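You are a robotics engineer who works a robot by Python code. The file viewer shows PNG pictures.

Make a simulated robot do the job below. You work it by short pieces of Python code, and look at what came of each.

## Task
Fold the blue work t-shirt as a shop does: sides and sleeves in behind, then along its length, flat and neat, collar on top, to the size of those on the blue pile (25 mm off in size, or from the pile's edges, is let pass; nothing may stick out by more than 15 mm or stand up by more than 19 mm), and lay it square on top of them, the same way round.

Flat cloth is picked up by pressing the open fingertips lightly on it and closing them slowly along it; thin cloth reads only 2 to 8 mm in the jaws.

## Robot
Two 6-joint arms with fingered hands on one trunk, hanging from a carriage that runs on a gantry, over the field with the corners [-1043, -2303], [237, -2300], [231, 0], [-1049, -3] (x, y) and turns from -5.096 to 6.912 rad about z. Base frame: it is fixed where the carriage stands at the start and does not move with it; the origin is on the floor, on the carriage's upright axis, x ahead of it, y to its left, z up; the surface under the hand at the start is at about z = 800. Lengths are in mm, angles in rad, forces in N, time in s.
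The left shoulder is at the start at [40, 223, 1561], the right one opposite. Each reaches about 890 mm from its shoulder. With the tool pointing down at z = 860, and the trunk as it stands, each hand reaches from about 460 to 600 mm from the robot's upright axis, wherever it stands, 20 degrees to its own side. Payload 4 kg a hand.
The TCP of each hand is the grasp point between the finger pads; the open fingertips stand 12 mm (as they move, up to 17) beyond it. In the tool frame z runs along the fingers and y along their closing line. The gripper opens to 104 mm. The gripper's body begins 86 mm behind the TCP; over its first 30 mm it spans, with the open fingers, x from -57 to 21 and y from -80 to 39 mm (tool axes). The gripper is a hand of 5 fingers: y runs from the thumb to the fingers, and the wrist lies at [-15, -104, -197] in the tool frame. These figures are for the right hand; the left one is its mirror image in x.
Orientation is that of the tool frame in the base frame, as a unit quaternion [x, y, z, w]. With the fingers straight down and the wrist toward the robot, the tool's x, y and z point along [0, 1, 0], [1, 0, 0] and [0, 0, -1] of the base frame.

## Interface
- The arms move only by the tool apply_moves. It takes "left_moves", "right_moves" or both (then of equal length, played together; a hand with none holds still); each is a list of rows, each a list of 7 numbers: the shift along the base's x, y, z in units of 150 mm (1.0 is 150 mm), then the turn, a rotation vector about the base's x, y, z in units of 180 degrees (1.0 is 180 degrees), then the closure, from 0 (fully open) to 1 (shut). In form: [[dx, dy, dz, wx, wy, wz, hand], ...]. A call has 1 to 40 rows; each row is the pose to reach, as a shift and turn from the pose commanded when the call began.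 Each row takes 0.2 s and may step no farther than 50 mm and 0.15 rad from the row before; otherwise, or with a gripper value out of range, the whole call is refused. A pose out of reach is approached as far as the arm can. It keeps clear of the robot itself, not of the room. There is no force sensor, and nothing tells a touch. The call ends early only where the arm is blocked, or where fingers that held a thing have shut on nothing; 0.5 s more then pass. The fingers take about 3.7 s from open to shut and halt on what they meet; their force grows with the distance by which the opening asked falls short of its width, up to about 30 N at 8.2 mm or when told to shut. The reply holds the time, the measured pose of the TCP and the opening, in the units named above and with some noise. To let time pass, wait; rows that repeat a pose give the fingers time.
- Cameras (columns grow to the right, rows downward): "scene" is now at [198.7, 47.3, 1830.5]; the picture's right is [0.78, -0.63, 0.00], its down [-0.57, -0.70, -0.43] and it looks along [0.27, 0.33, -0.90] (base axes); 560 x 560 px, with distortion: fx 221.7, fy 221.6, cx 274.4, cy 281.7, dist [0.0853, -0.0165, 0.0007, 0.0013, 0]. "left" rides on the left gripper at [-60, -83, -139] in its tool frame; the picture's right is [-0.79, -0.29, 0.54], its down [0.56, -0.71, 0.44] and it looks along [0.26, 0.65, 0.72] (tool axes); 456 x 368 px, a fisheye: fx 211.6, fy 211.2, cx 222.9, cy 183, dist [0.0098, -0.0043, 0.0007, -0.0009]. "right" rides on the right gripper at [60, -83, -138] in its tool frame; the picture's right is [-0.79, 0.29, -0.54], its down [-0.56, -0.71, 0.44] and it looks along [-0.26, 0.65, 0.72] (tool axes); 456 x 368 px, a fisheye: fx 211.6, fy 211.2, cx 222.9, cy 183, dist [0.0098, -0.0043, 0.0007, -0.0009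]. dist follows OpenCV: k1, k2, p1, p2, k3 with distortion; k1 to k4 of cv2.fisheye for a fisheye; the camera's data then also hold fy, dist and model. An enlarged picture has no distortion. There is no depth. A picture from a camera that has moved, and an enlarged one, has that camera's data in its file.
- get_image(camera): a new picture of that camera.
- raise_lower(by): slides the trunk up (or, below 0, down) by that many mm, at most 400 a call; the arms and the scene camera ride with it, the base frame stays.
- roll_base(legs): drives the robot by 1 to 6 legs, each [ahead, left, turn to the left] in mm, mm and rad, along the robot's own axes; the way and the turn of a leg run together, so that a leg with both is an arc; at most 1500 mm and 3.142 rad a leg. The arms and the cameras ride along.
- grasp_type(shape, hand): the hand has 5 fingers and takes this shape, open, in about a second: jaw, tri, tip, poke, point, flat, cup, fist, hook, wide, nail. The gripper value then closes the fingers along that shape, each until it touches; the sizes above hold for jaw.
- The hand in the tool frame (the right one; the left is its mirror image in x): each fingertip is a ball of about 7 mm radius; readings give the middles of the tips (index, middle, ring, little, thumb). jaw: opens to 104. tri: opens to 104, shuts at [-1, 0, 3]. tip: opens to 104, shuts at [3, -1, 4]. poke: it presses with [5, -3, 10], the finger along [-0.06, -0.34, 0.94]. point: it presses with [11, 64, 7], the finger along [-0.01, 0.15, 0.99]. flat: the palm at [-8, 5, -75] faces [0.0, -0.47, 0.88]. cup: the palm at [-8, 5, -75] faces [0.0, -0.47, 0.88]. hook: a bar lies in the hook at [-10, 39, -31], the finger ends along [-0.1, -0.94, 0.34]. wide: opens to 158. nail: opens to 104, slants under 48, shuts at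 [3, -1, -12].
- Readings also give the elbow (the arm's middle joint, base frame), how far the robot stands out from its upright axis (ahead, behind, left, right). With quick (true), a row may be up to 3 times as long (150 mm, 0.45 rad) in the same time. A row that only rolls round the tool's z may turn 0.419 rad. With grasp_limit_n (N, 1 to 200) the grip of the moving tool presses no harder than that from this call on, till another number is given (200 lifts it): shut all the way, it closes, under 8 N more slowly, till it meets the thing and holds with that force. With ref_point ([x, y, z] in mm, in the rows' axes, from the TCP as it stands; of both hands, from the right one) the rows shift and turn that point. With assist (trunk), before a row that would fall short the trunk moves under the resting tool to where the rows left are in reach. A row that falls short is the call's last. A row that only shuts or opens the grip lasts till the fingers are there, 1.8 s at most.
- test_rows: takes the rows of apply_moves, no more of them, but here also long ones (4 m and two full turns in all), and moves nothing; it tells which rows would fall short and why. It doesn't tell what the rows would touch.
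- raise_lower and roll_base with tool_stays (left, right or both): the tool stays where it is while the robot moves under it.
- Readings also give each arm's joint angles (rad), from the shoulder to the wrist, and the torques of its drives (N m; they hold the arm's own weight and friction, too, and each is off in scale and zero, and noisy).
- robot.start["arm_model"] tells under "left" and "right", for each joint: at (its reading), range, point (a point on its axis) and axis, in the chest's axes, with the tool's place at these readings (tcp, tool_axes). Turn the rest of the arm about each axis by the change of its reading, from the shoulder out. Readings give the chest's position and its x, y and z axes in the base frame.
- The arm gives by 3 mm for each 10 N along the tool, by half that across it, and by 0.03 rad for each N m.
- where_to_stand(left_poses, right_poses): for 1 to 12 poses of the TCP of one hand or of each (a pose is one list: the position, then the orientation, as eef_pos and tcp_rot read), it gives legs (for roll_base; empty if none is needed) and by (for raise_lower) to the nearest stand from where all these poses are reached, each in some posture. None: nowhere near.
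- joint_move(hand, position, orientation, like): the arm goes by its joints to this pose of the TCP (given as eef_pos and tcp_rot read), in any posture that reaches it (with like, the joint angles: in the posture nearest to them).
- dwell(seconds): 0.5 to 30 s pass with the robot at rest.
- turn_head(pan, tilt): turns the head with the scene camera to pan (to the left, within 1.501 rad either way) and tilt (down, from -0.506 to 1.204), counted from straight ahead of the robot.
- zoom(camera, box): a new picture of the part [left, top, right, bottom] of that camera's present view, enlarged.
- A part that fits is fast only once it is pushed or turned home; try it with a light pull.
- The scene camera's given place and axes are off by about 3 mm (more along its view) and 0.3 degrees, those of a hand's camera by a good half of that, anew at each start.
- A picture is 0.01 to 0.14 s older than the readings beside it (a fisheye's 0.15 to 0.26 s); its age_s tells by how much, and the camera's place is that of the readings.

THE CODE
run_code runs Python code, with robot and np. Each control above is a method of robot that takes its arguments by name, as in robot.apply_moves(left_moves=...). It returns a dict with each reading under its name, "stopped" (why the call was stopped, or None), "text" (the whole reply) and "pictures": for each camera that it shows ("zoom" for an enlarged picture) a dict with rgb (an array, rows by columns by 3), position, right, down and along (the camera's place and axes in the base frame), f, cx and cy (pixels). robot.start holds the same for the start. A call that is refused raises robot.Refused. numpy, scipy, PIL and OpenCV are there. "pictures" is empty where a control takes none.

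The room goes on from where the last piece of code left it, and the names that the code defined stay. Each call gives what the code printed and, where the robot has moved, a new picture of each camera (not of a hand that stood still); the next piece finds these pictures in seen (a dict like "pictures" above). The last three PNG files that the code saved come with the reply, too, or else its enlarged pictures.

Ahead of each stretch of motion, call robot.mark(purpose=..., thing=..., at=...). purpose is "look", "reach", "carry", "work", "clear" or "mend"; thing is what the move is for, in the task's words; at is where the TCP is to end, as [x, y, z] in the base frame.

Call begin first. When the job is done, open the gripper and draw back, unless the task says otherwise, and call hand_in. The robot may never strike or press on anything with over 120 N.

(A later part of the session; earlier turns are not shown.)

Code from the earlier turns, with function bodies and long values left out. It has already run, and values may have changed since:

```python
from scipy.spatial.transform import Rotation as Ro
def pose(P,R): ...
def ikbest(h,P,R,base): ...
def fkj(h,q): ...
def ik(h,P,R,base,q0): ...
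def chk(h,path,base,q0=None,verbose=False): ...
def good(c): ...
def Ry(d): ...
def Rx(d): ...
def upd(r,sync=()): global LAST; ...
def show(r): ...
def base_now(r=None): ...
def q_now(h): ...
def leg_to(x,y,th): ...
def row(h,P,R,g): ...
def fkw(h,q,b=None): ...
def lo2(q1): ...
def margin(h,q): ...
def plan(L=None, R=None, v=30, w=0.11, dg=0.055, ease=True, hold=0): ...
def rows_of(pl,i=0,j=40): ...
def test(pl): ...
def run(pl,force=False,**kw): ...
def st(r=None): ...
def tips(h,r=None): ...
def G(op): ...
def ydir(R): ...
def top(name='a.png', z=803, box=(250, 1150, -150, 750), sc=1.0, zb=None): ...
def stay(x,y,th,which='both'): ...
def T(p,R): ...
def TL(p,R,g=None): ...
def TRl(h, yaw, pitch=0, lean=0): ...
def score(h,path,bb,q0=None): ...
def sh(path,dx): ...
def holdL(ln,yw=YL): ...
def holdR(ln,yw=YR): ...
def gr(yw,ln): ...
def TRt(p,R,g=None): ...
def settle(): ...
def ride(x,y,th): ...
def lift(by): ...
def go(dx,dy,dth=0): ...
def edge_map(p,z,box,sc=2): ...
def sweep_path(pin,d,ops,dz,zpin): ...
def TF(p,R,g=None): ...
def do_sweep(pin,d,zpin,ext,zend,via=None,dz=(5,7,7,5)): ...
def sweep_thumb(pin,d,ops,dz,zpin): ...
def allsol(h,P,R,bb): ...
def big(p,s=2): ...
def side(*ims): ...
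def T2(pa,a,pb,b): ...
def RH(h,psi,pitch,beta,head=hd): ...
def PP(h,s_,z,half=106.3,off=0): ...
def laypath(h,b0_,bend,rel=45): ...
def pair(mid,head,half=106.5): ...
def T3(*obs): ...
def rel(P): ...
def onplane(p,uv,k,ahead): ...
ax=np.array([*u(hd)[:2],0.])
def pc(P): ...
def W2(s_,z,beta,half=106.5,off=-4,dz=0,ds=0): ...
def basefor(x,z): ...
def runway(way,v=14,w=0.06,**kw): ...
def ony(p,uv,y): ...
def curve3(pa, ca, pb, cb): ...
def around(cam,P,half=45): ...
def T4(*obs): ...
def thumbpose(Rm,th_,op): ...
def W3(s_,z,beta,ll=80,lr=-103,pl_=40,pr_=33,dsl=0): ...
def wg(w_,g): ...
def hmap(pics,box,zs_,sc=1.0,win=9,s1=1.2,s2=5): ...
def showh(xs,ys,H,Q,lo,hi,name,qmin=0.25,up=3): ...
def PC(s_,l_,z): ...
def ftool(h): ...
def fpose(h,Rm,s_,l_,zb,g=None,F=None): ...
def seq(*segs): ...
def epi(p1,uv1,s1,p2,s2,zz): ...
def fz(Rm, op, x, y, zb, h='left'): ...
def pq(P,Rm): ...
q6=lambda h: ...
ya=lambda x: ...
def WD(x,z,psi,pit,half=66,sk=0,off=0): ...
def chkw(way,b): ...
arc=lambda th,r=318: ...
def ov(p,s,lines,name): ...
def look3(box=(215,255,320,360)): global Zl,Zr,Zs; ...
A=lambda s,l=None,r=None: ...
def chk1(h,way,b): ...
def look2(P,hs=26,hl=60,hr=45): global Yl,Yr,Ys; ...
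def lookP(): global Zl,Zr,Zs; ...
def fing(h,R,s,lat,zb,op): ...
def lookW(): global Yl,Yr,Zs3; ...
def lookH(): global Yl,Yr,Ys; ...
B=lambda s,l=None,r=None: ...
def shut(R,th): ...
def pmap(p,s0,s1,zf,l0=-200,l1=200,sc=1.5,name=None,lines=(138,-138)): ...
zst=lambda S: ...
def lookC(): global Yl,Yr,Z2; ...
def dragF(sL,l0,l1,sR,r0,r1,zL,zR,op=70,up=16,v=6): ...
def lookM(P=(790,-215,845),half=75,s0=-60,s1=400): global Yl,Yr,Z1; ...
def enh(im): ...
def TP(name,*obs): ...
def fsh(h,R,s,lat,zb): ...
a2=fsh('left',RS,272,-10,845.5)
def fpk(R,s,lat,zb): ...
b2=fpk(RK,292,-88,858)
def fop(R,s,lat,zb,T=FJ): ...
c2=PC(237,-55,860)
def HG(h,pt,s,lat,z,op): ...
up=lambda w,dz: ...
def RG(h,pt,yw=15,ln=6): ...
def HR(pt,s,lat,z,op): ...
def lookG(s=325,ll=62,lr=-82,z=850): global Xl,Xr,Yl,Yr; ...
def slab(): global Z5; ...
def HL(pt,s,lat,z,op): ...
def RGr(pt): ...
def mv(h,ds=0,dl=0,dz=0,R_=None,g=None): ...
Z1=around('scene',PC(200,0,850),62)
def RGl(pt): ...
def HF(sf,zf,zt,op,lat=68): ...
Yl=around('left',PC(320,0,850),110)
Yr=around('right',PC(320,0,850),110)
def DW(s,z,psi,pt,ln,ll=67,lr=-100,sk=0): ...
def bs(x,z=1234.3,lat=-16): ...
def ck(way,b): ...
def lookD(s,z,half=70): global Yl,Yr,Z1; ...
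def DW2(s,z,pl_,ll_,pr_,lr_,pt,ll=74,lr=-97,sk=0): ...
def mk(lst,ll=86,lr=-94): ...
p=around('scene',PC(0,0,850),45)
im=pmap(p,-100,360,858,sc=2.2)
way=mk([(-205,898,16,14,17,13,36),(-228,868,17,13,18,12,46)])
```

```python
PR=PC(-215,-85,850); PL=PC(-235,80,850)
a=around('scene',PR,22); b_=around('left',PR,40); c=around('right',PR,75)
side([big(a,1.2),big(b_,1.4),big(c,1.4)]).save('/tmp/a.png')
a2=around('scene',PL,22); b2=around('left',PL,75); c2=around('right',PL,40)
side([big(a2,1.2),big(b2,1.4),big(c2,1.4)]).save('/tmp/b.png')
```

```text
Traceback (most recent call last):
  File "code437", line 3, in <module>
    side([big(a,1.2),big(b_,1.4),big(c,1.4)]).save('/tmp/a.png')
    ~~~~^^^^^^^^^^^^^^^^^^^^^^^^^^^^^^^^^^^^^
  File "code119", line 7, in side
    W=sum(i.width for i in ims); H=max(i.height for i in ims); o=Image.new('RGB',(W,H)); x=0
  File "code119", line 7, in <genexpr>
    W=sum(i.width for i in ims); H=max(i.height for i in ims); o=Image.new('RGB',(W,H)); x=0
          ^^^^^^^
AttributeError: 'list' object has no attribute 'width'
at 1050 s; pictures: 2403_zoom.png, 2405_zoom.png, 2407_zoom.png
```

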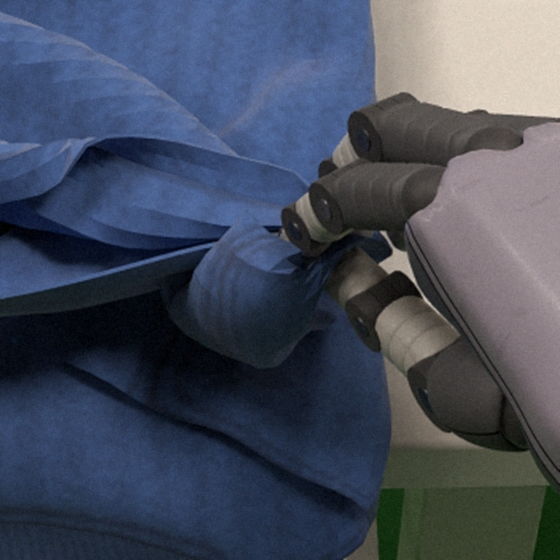

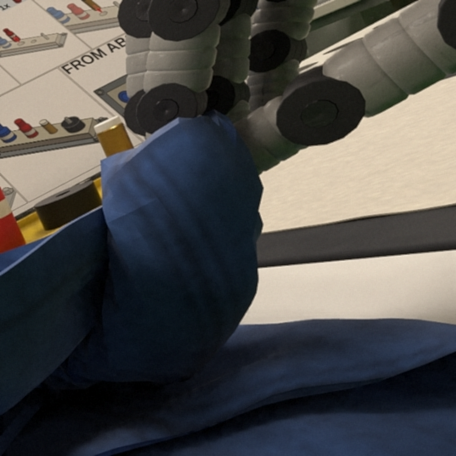

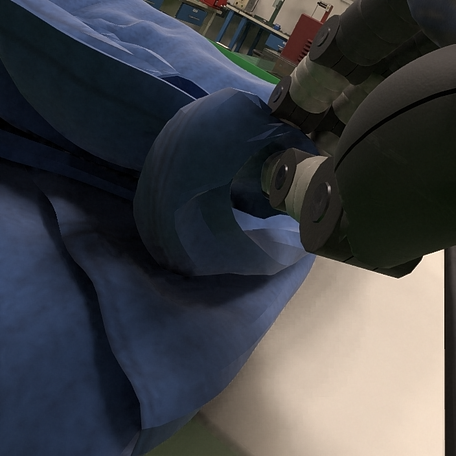

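```python
def rs(w,aL,aR):
    (pL,RL,gL),(pR,RR,gR)=w
    a3=np.array([ax[0],ax[1],0.]) 
    return ((pL,Ro.from_rotvec(-a3*np.radians(aL)).as_matrix()@RL,gL),(pR,Ro.from_rotvec(a3*np.radians(aR)).as_matrix()@RR,gR))
w1=rs(DW2(-240,850,17,12,18,11,52,ll=87,lr=-95),10,6)
w2=rs(DW2(-250,834,18,10,19,10,58,ll=87,lr=-95),18,10)
way=[w1,w2]
ck(way,base_now())
pl=plan(L=[w[0] for w in way],R=[w[1] for w in way],v=8,w=0.06); print(test(pl))
for h,i in (('left',0),('right',1)):
    P,R_,_=w2[i]
    sg=-1 if h=='left' else 1
    for nm,t in (('thumb',(0,-8,3)),('index',(6,7,4)),('little',(-45,9,-12)),('wrist',(-15,-104,-197)),('cam',(60,-83,-138))):
        print(h,nm,pc(P+R_@np.array([t[0]*sg,t[1],t[2]])))
```

```text
left (-240,850) e0 q1 0.31 q2 -0.04 q4 1.39 q6 -0.45 | (-250,834) e0 q1 0.32 q2 0.03 q4 1.17 q6 -0.52
right (-240,850) e0 q1 0.31 q2 -0.06 q4 1.42 q6 -0.47 | (-250,834) e0 q1 0.30 q2 0.02 q4 1.27 q6 -0.48
['every row is in reach']
left thumb [-251.8   84.5  826. ]
left index [-246.2   80.6  840.7]
left little [-234.4  131.6  829.8]
left wrist [-441.7  199.3  811.4]
left cam [-420.7  106.8  835.1]
right thumb [-251.8  -93.6  825.8]
right index [-246.3  -87.6  839.8]
right little [-233.6 -139.5  836.1]
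right wrist [-439.6 -212.6  826.7]
right cam [-420.4 -117.4  837.3]
at 1050 s; pictures: scene
```

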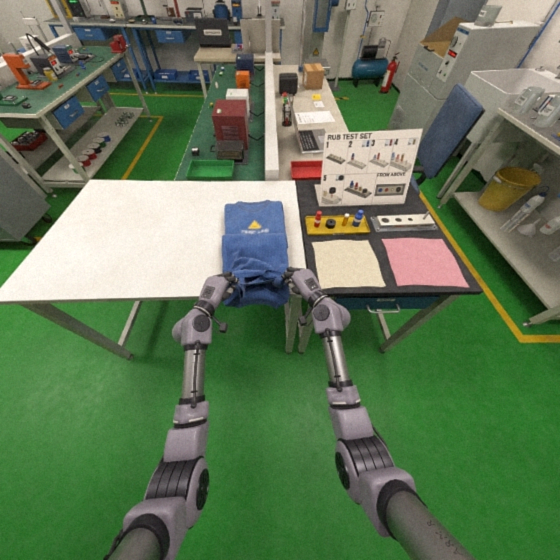

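```python
run(pl); st(); lookD(-130,830,55)
```

```text
left pos [349.6, -156.8, 834.2] err [1.4 0.2 0.2] open 1.4 q [0.323, 0.033, 0.0, 1.161, 2.251, -0.522, -1.806] tq [18.83, -0.56, -0.11, 11.91, 1.13, -0.86, 0.03]
right pos [363.0, -338.5, 834.6] err [ 1.2 -0.   0.6] open 2.8 q [0.304, 0.021, 0.0, 1.267, 1.972, -0.483, -1.663] tq [11.0, -1.65, -0.49, 6.05, 1.09, -0.48, 0.2]
base [-3.1310e+02 -2.9780e+02  7.7000e-02  1.2343e+03] t 1051.8
at 1052 s; pictures: scene, right, left, a.png, b.png
```

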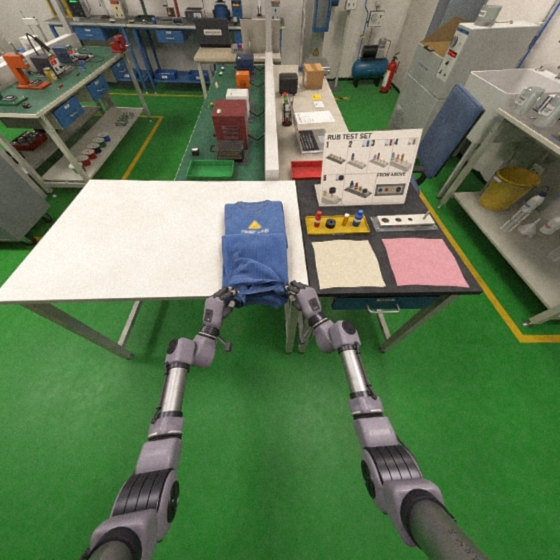

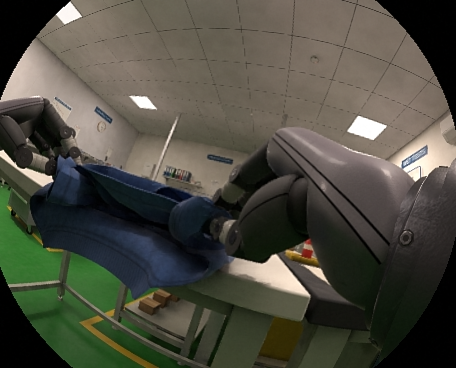

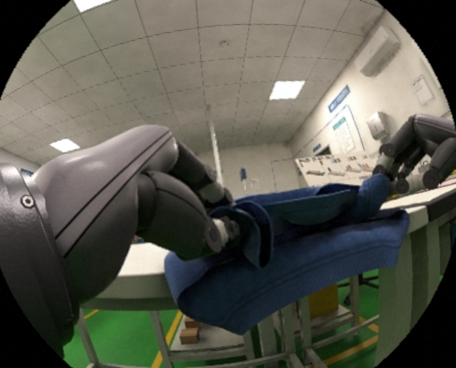

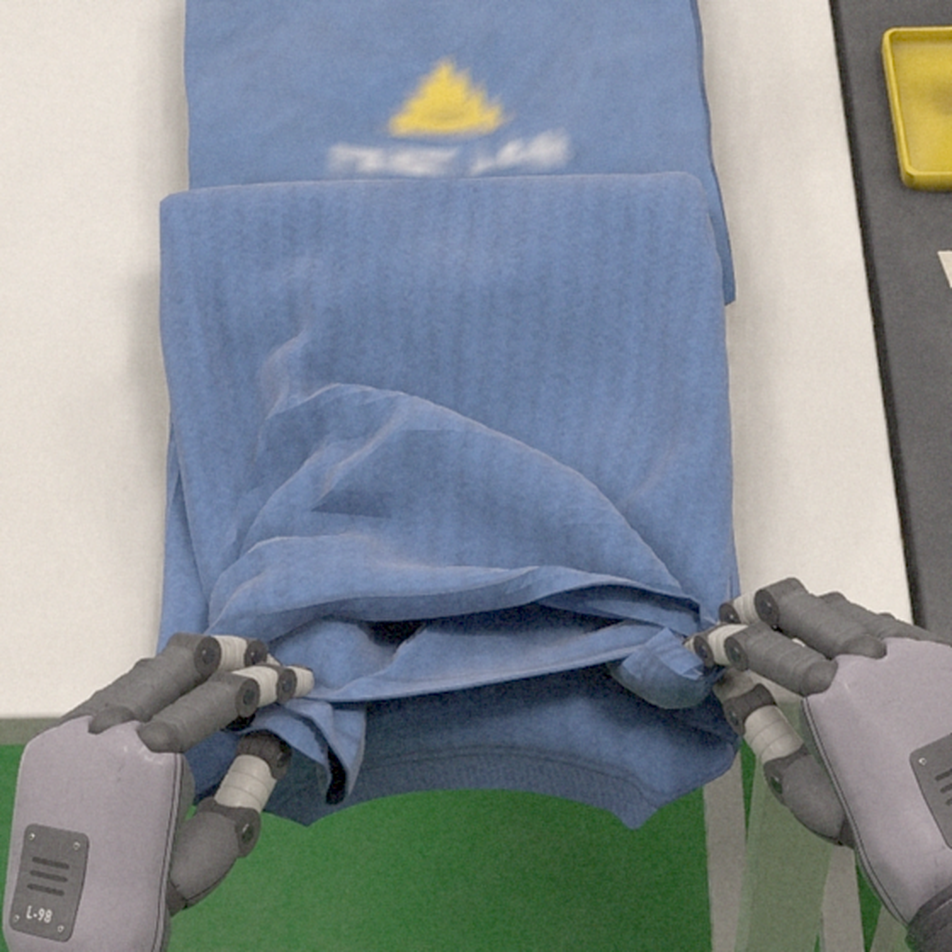

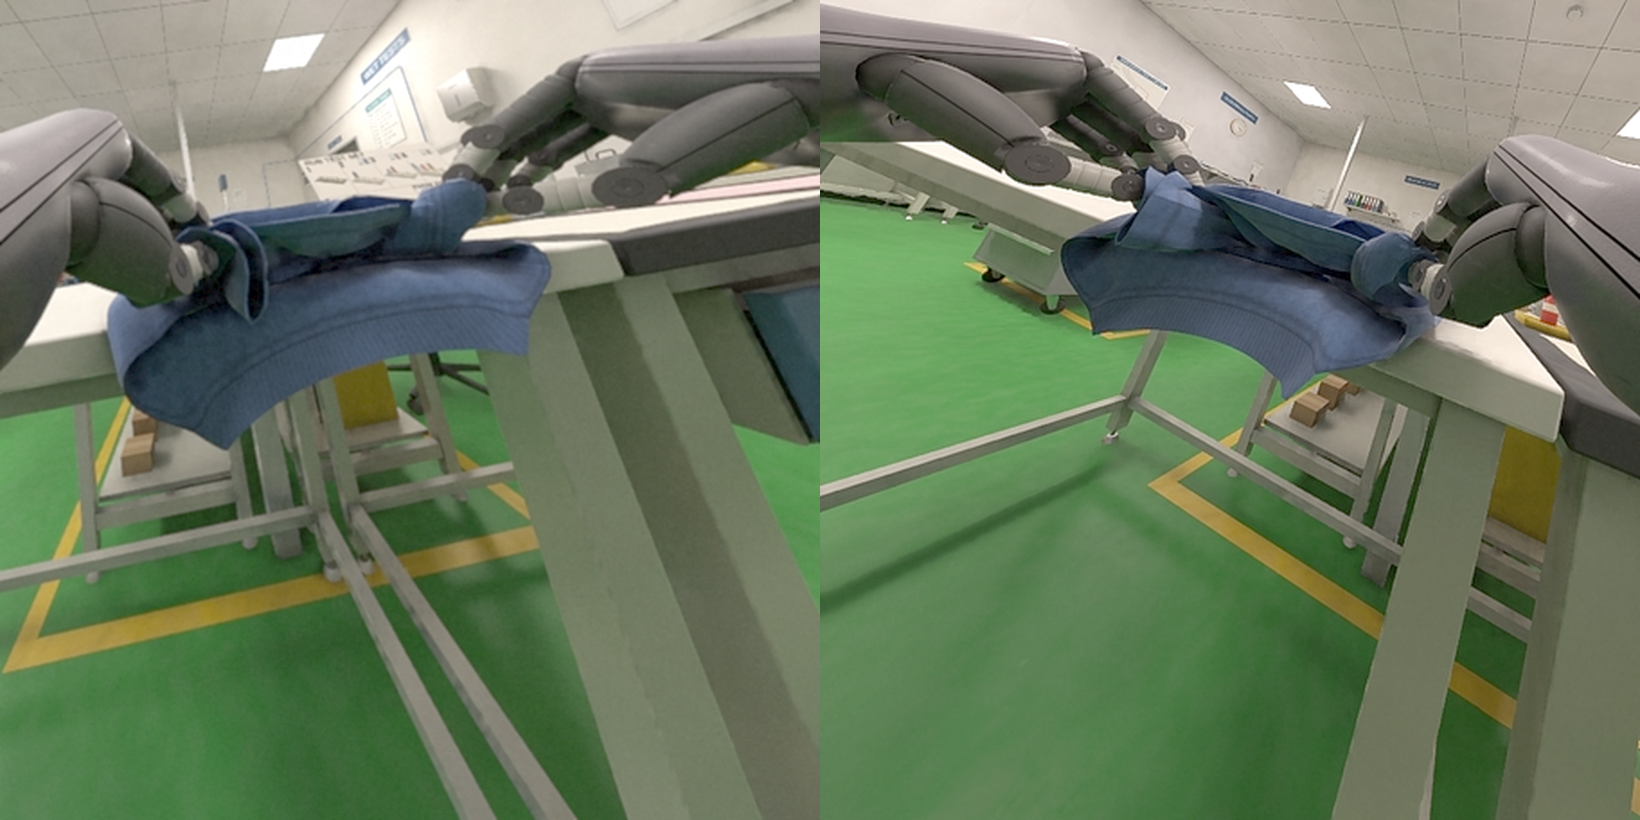

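```python
p=around('scene',PC(-120,0,830),50)
def zs2(s): return np.interp(s,[-400,-110,-40,400],[815,818,856,856])
im=pmap(p,-330,100,zs2,sc=2.2); im.save('/tmp/a.png')
print(TP('tail tip',(Z1,(335,803),1.7),(Yl,(250,320),1.8),(Yr,(297,245),1.8)))
PL=PC(-255,80,825)
a2=around('scene',PL,22); b2=around('left',PL,60); c2=around('right',PL,30)
side(big(a2,1.2),big(b2,1.4),big(c2,1.4)).save('/tmp/b.png')
PR=PC(-245,-85,825)
a=around('scene',PR,22); b_=around('left',PR,30); c=around('right',PR,60)
side(big(a,1.2),big(b_,1.4),big(c,1.4)).save('/tmp/c.png')
```

```text
tail tip base [ 322.  -175.   799.5] pile [-277.5   71.   799.5] e 3.5
[ 322.  -175.   799.5]
at 1052 s; pictures: a.png, b.png, c.png
```

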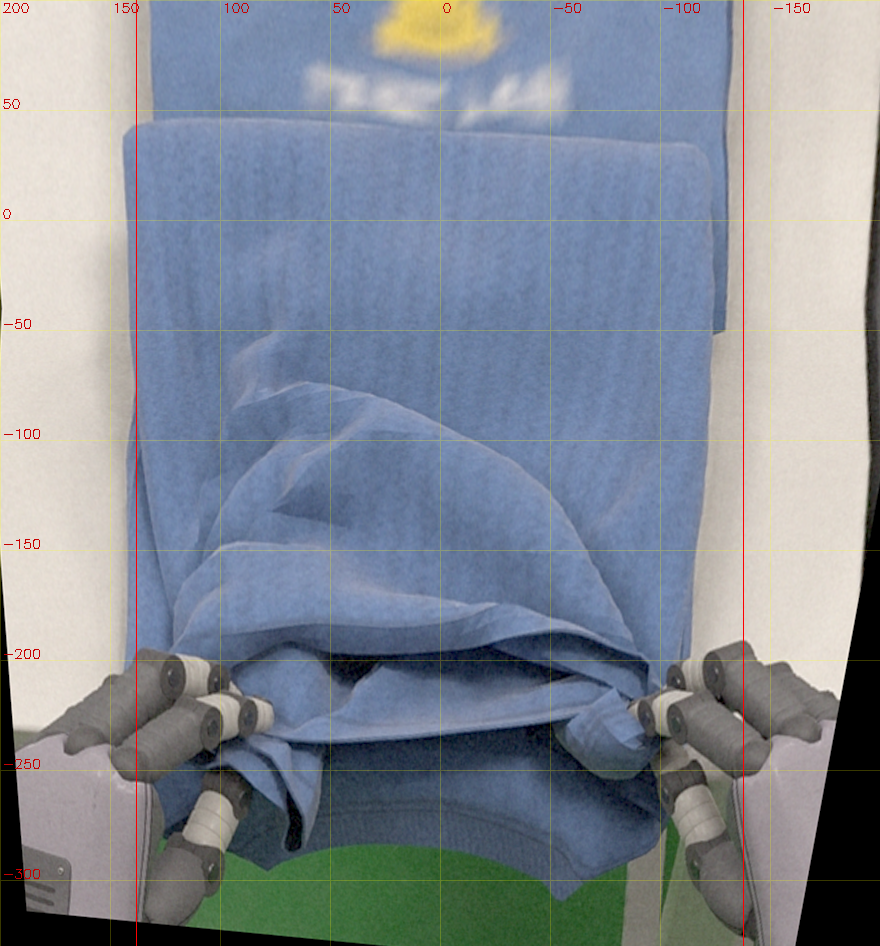

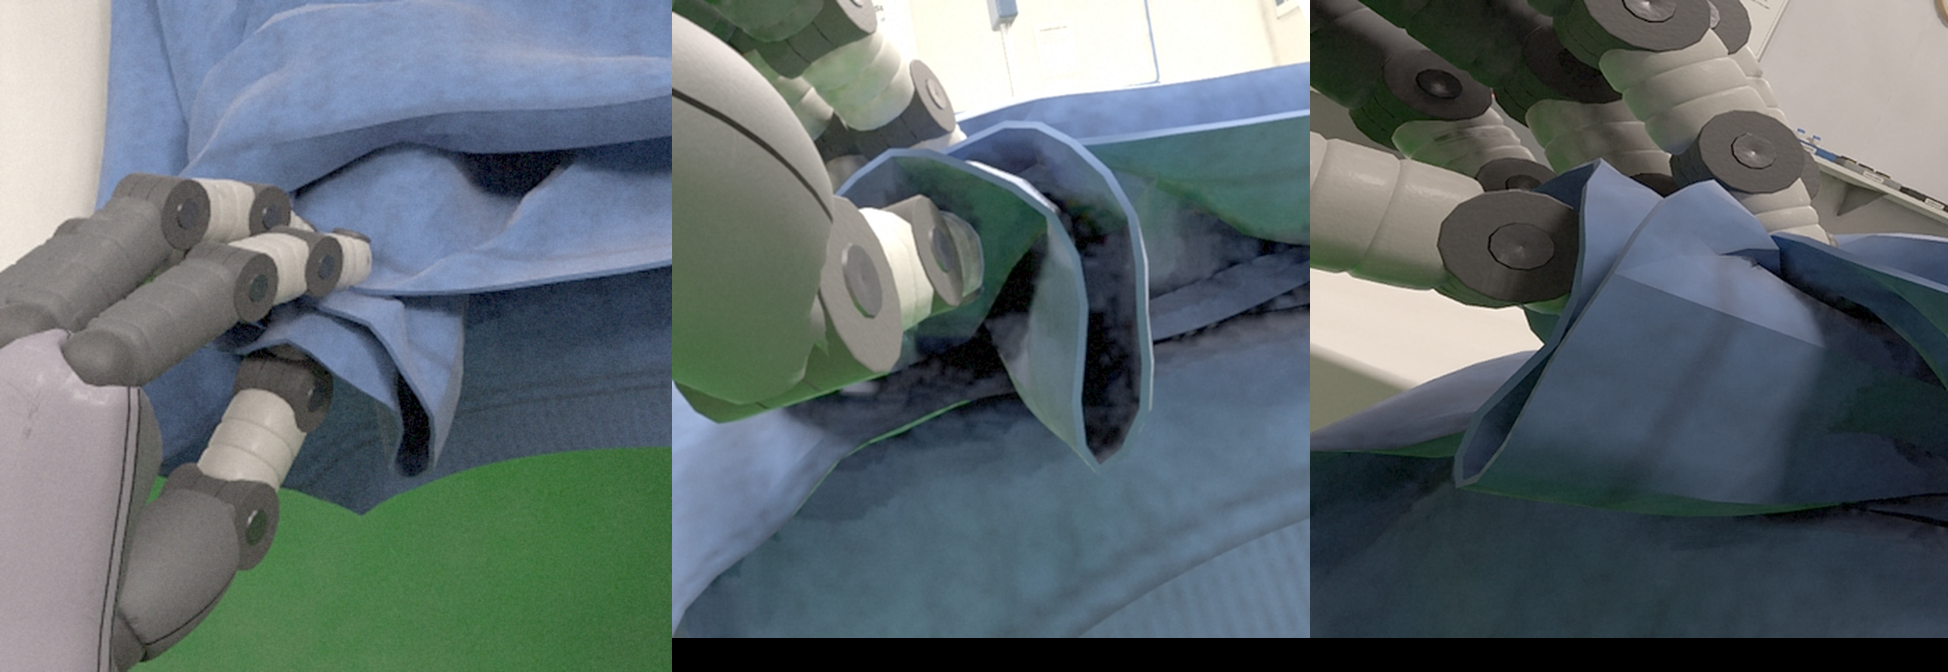

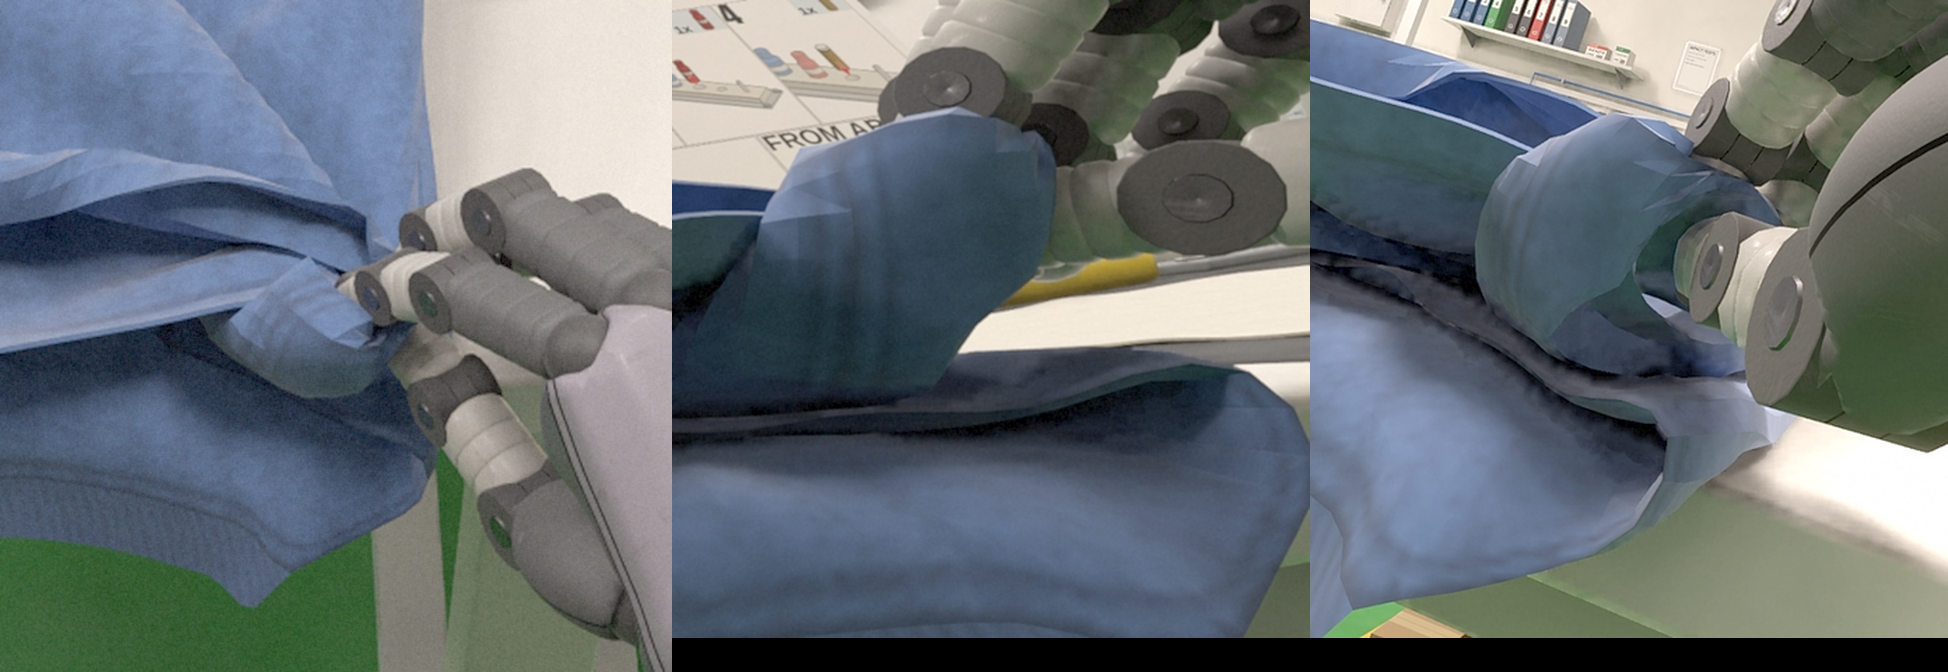

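```python
w3=rs(DW2(-256,826,18,10,19,10,58,ll=101,lr=-86),18,10)
runway([w3],v=6,w=0.06); st()
def lookE(s=-245,z=820):
    global Z1,Yl,Yr
    Z1=around('scene',PC(-150,5,z),45); Yl=around('left',PC(s,30,z),110); Yr=around('right',PC(s,-10,z),110)
    big(Z1,1.7).save('/tmp/a.png'); side(big(Yl,1.8),big(Yr,1.8)).save('/tmp/b.png')
lookE()
```

```text
left pos [341.8, -143.3, 826.0] err [0.7 0.2 0. ] open 1.4 q [0.311, 0.065, 0.0, 1.147, 2.297, -0.548, -1.827] tq [17.46, 0.06, -0.07, 11.38, 1.32, -0.84, -0.03]
right pos [355.8, -330.3, 826.6] err [ 0.6 -0.3  0.6] open 2.8 q [0.29, 0.007, 0.0, 1.257, 2.002, -0.49, -1.71] tq [10.83, -1.53, -0.11, 6.84, 1.12, -0.75, 0.23]
base [-3.1320e+02 -2.9790e+02  7.7000e-02  1.2343e+03] t 1053.5
at 1054 s; pictures: scene, right, left, a.png, b.png
```

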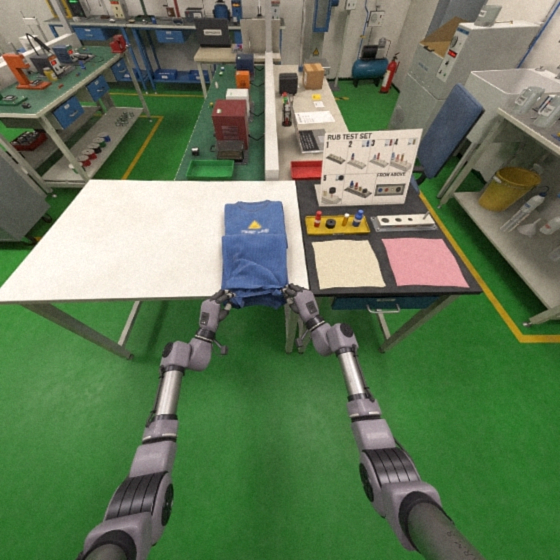

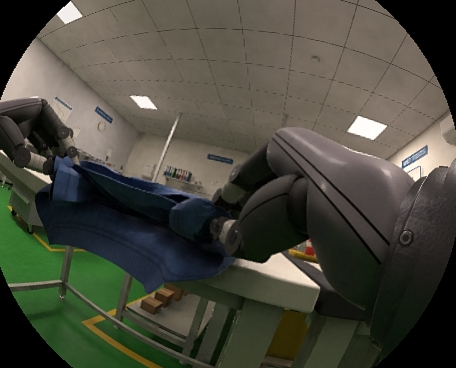

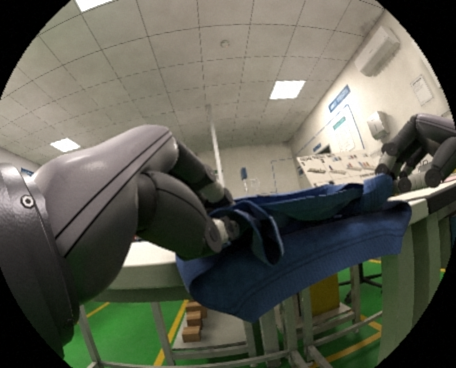

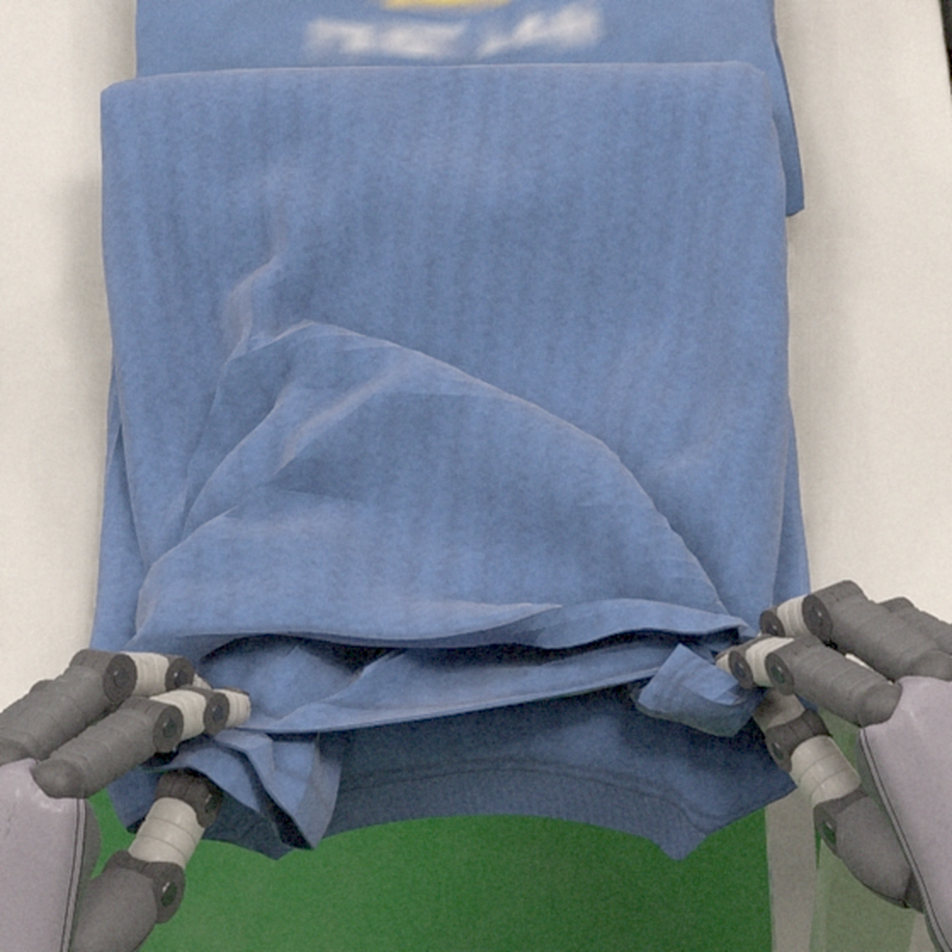

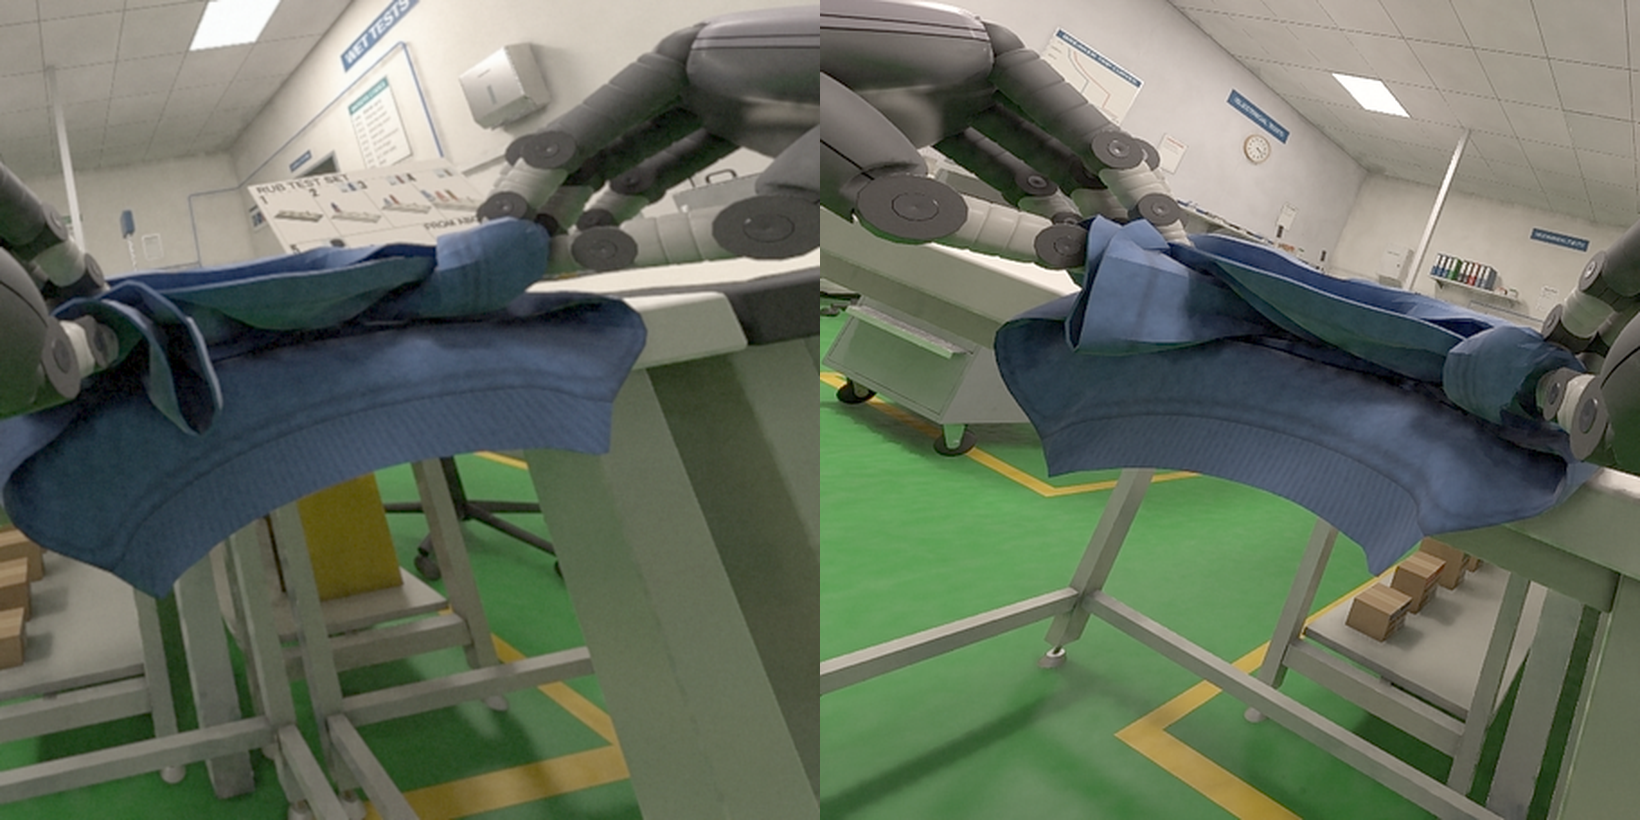

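```python
robot.mark(purpose='clear',thing='blue work t-shirt',at=list(PC(-330,0,835)))
g=G(30)
wa=wg(rs(DW2(-257,828,18,10,19,10,58,ll=101,lr=-86),18,10),g)
wb=wg(rs(DW2(-285,826,18,10,19,10,60,ll=104,lr=-92),14,8),G(36))
wc=wg(rs(DW2(-335,830,22,10,23,10,62,ll=110,lr=-104),8,6),G(45))
print(wa[0][2])
pl=seq(plan(L=[wa[0]],R=[wa[1]],v=8,w=0.06,dg=0.06)) if False else None
run(plan(L=[wa[0]],R=[wa[1]],v=8,w=0.06,dg=0.06))
runway([wb,wc],v=12,w=0.06); st(); lookE()
```

```text
0.7115384615384616
left pos [262.6, -140.9, 830.2] err [ 0.9 -0.5  0.2] open 44.4 q [0.066, 0.108, 0.0, 1.51, 2.124, -0.552, -1.744] tq [13.56, 1.06, 0.02, 11.44, 1.23, -0.62, -0.04]
right pos [278.0, -353.6, 830.5] err [0.3 0.2 0.5] open 43.5 q [0.063, 0.075, 0.0, 1.539, 2.011, -0.552, -1.695] tq [8.48, 0.96, -0.37, 6.83, 1.21, -0.47, 0.07]
base [-3.1310e+02 -2.9800e+02  7.7000e-02  1.2343e+03] t 1059.4
at 1059 s; pictures: scene, right, left, a.png, b.png
```

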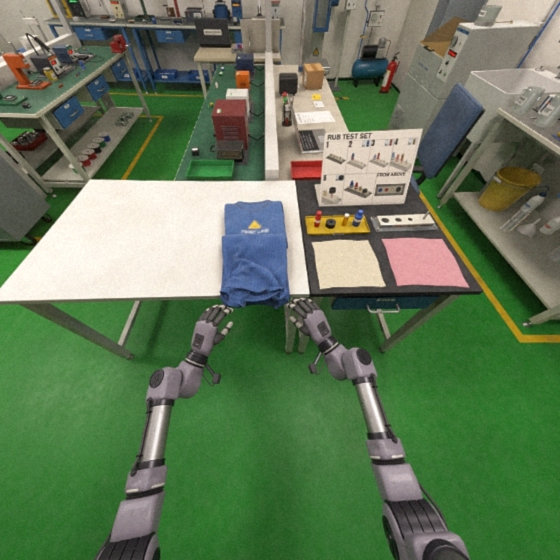

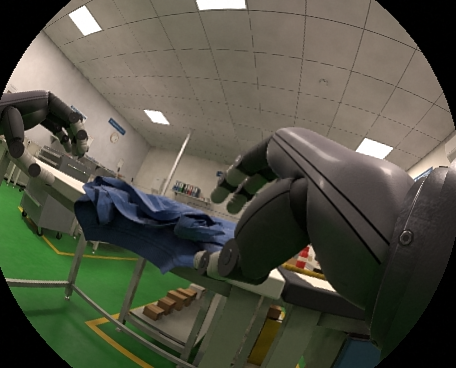

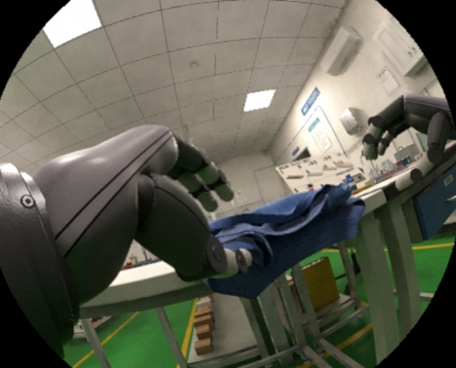

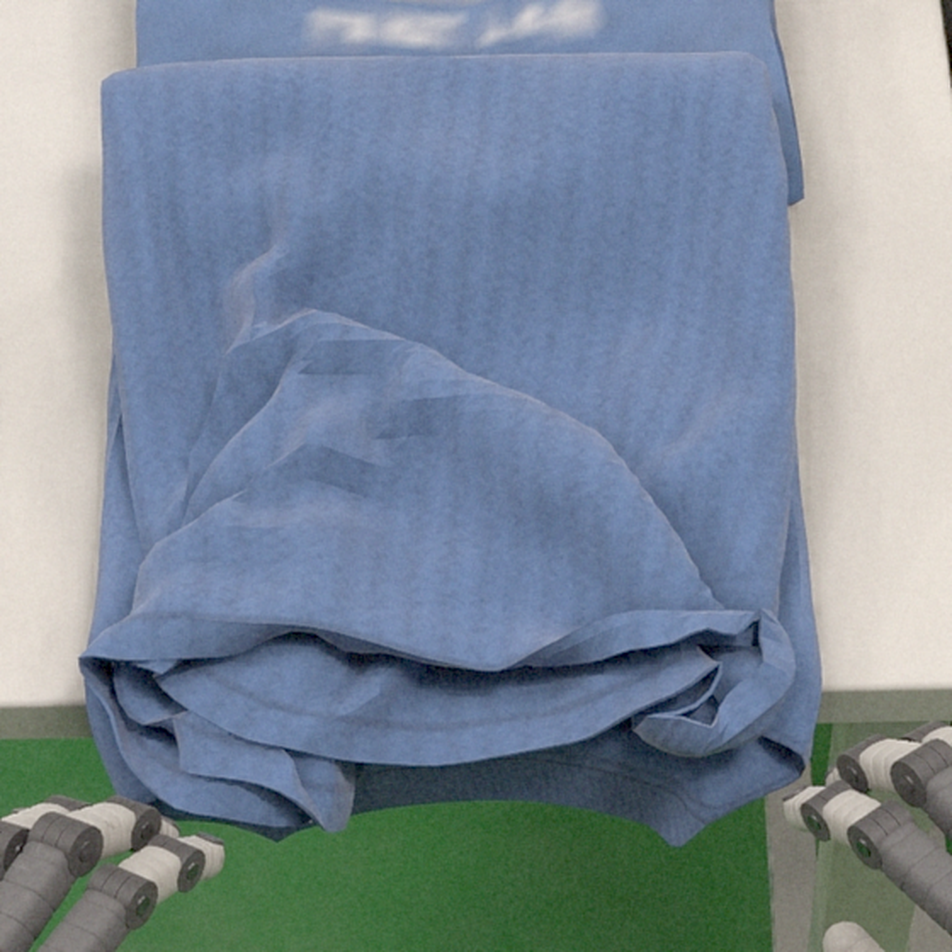

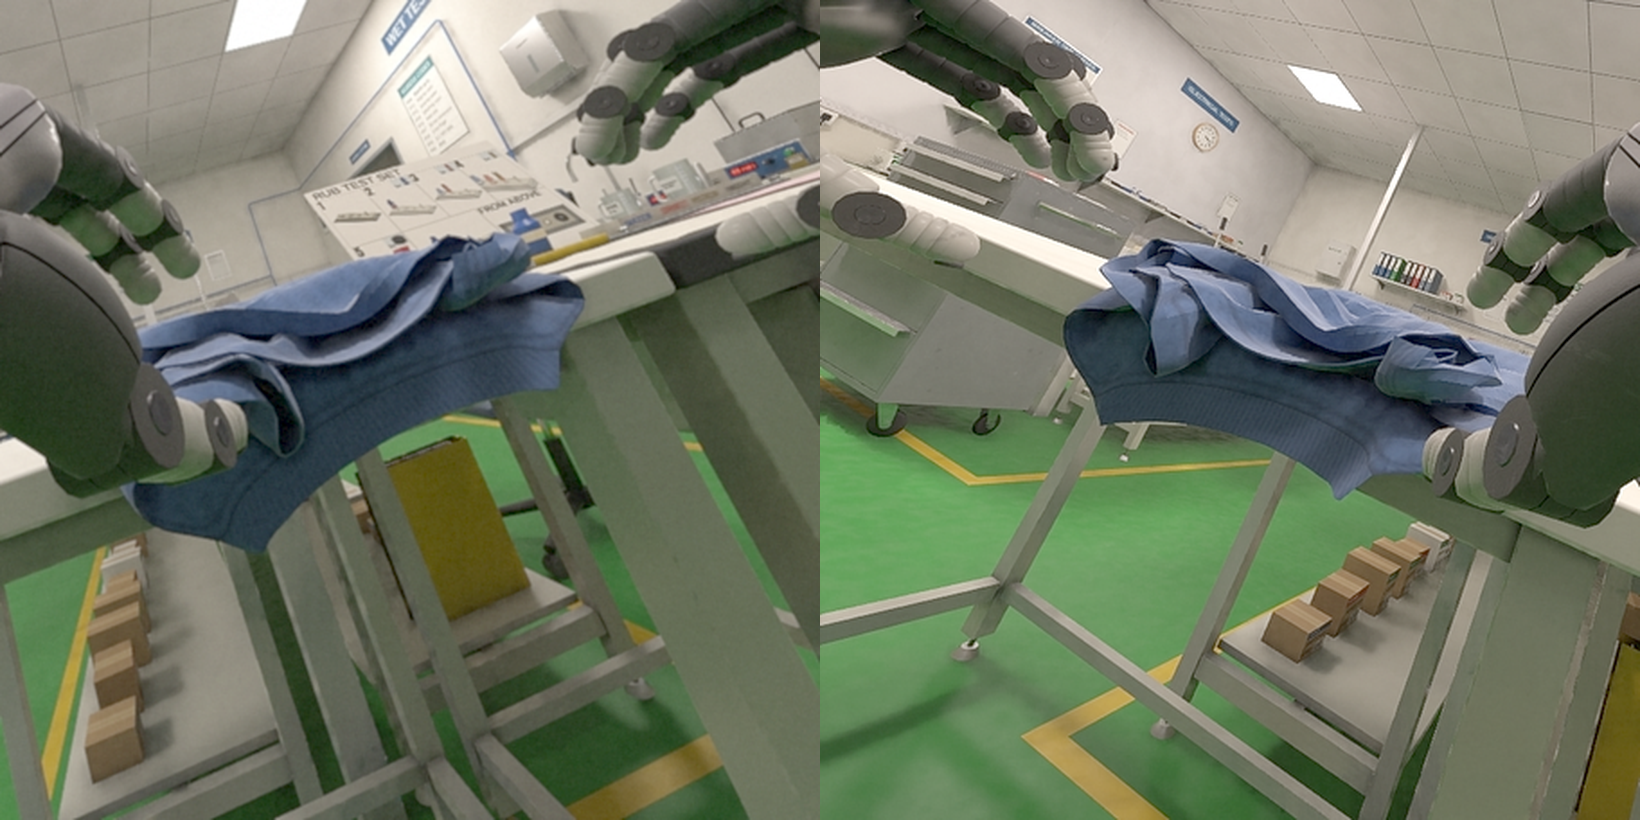

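```python
Z1=around('scene',PC(-235,15,815),36); big(Z1,2.4).save('/tmp/a.png')
Yl=around('left',PC(-235,-70,820),40); Yr=around('right',PC(-235,-70,820),70)
side(big(Yl,1.8),big(Yr,1.8)).save('/tmp/b.png')
Yl2=around('left',PC(-235,90,815),75); Yr2=around('right',PC(-235,90,815),42)
side(big(Yl2,1.8),big(Yr2,1.8)).save('/tmp/c.png')
```

```text
at 1059 s; pictures: a.png, b.png, c.png
```

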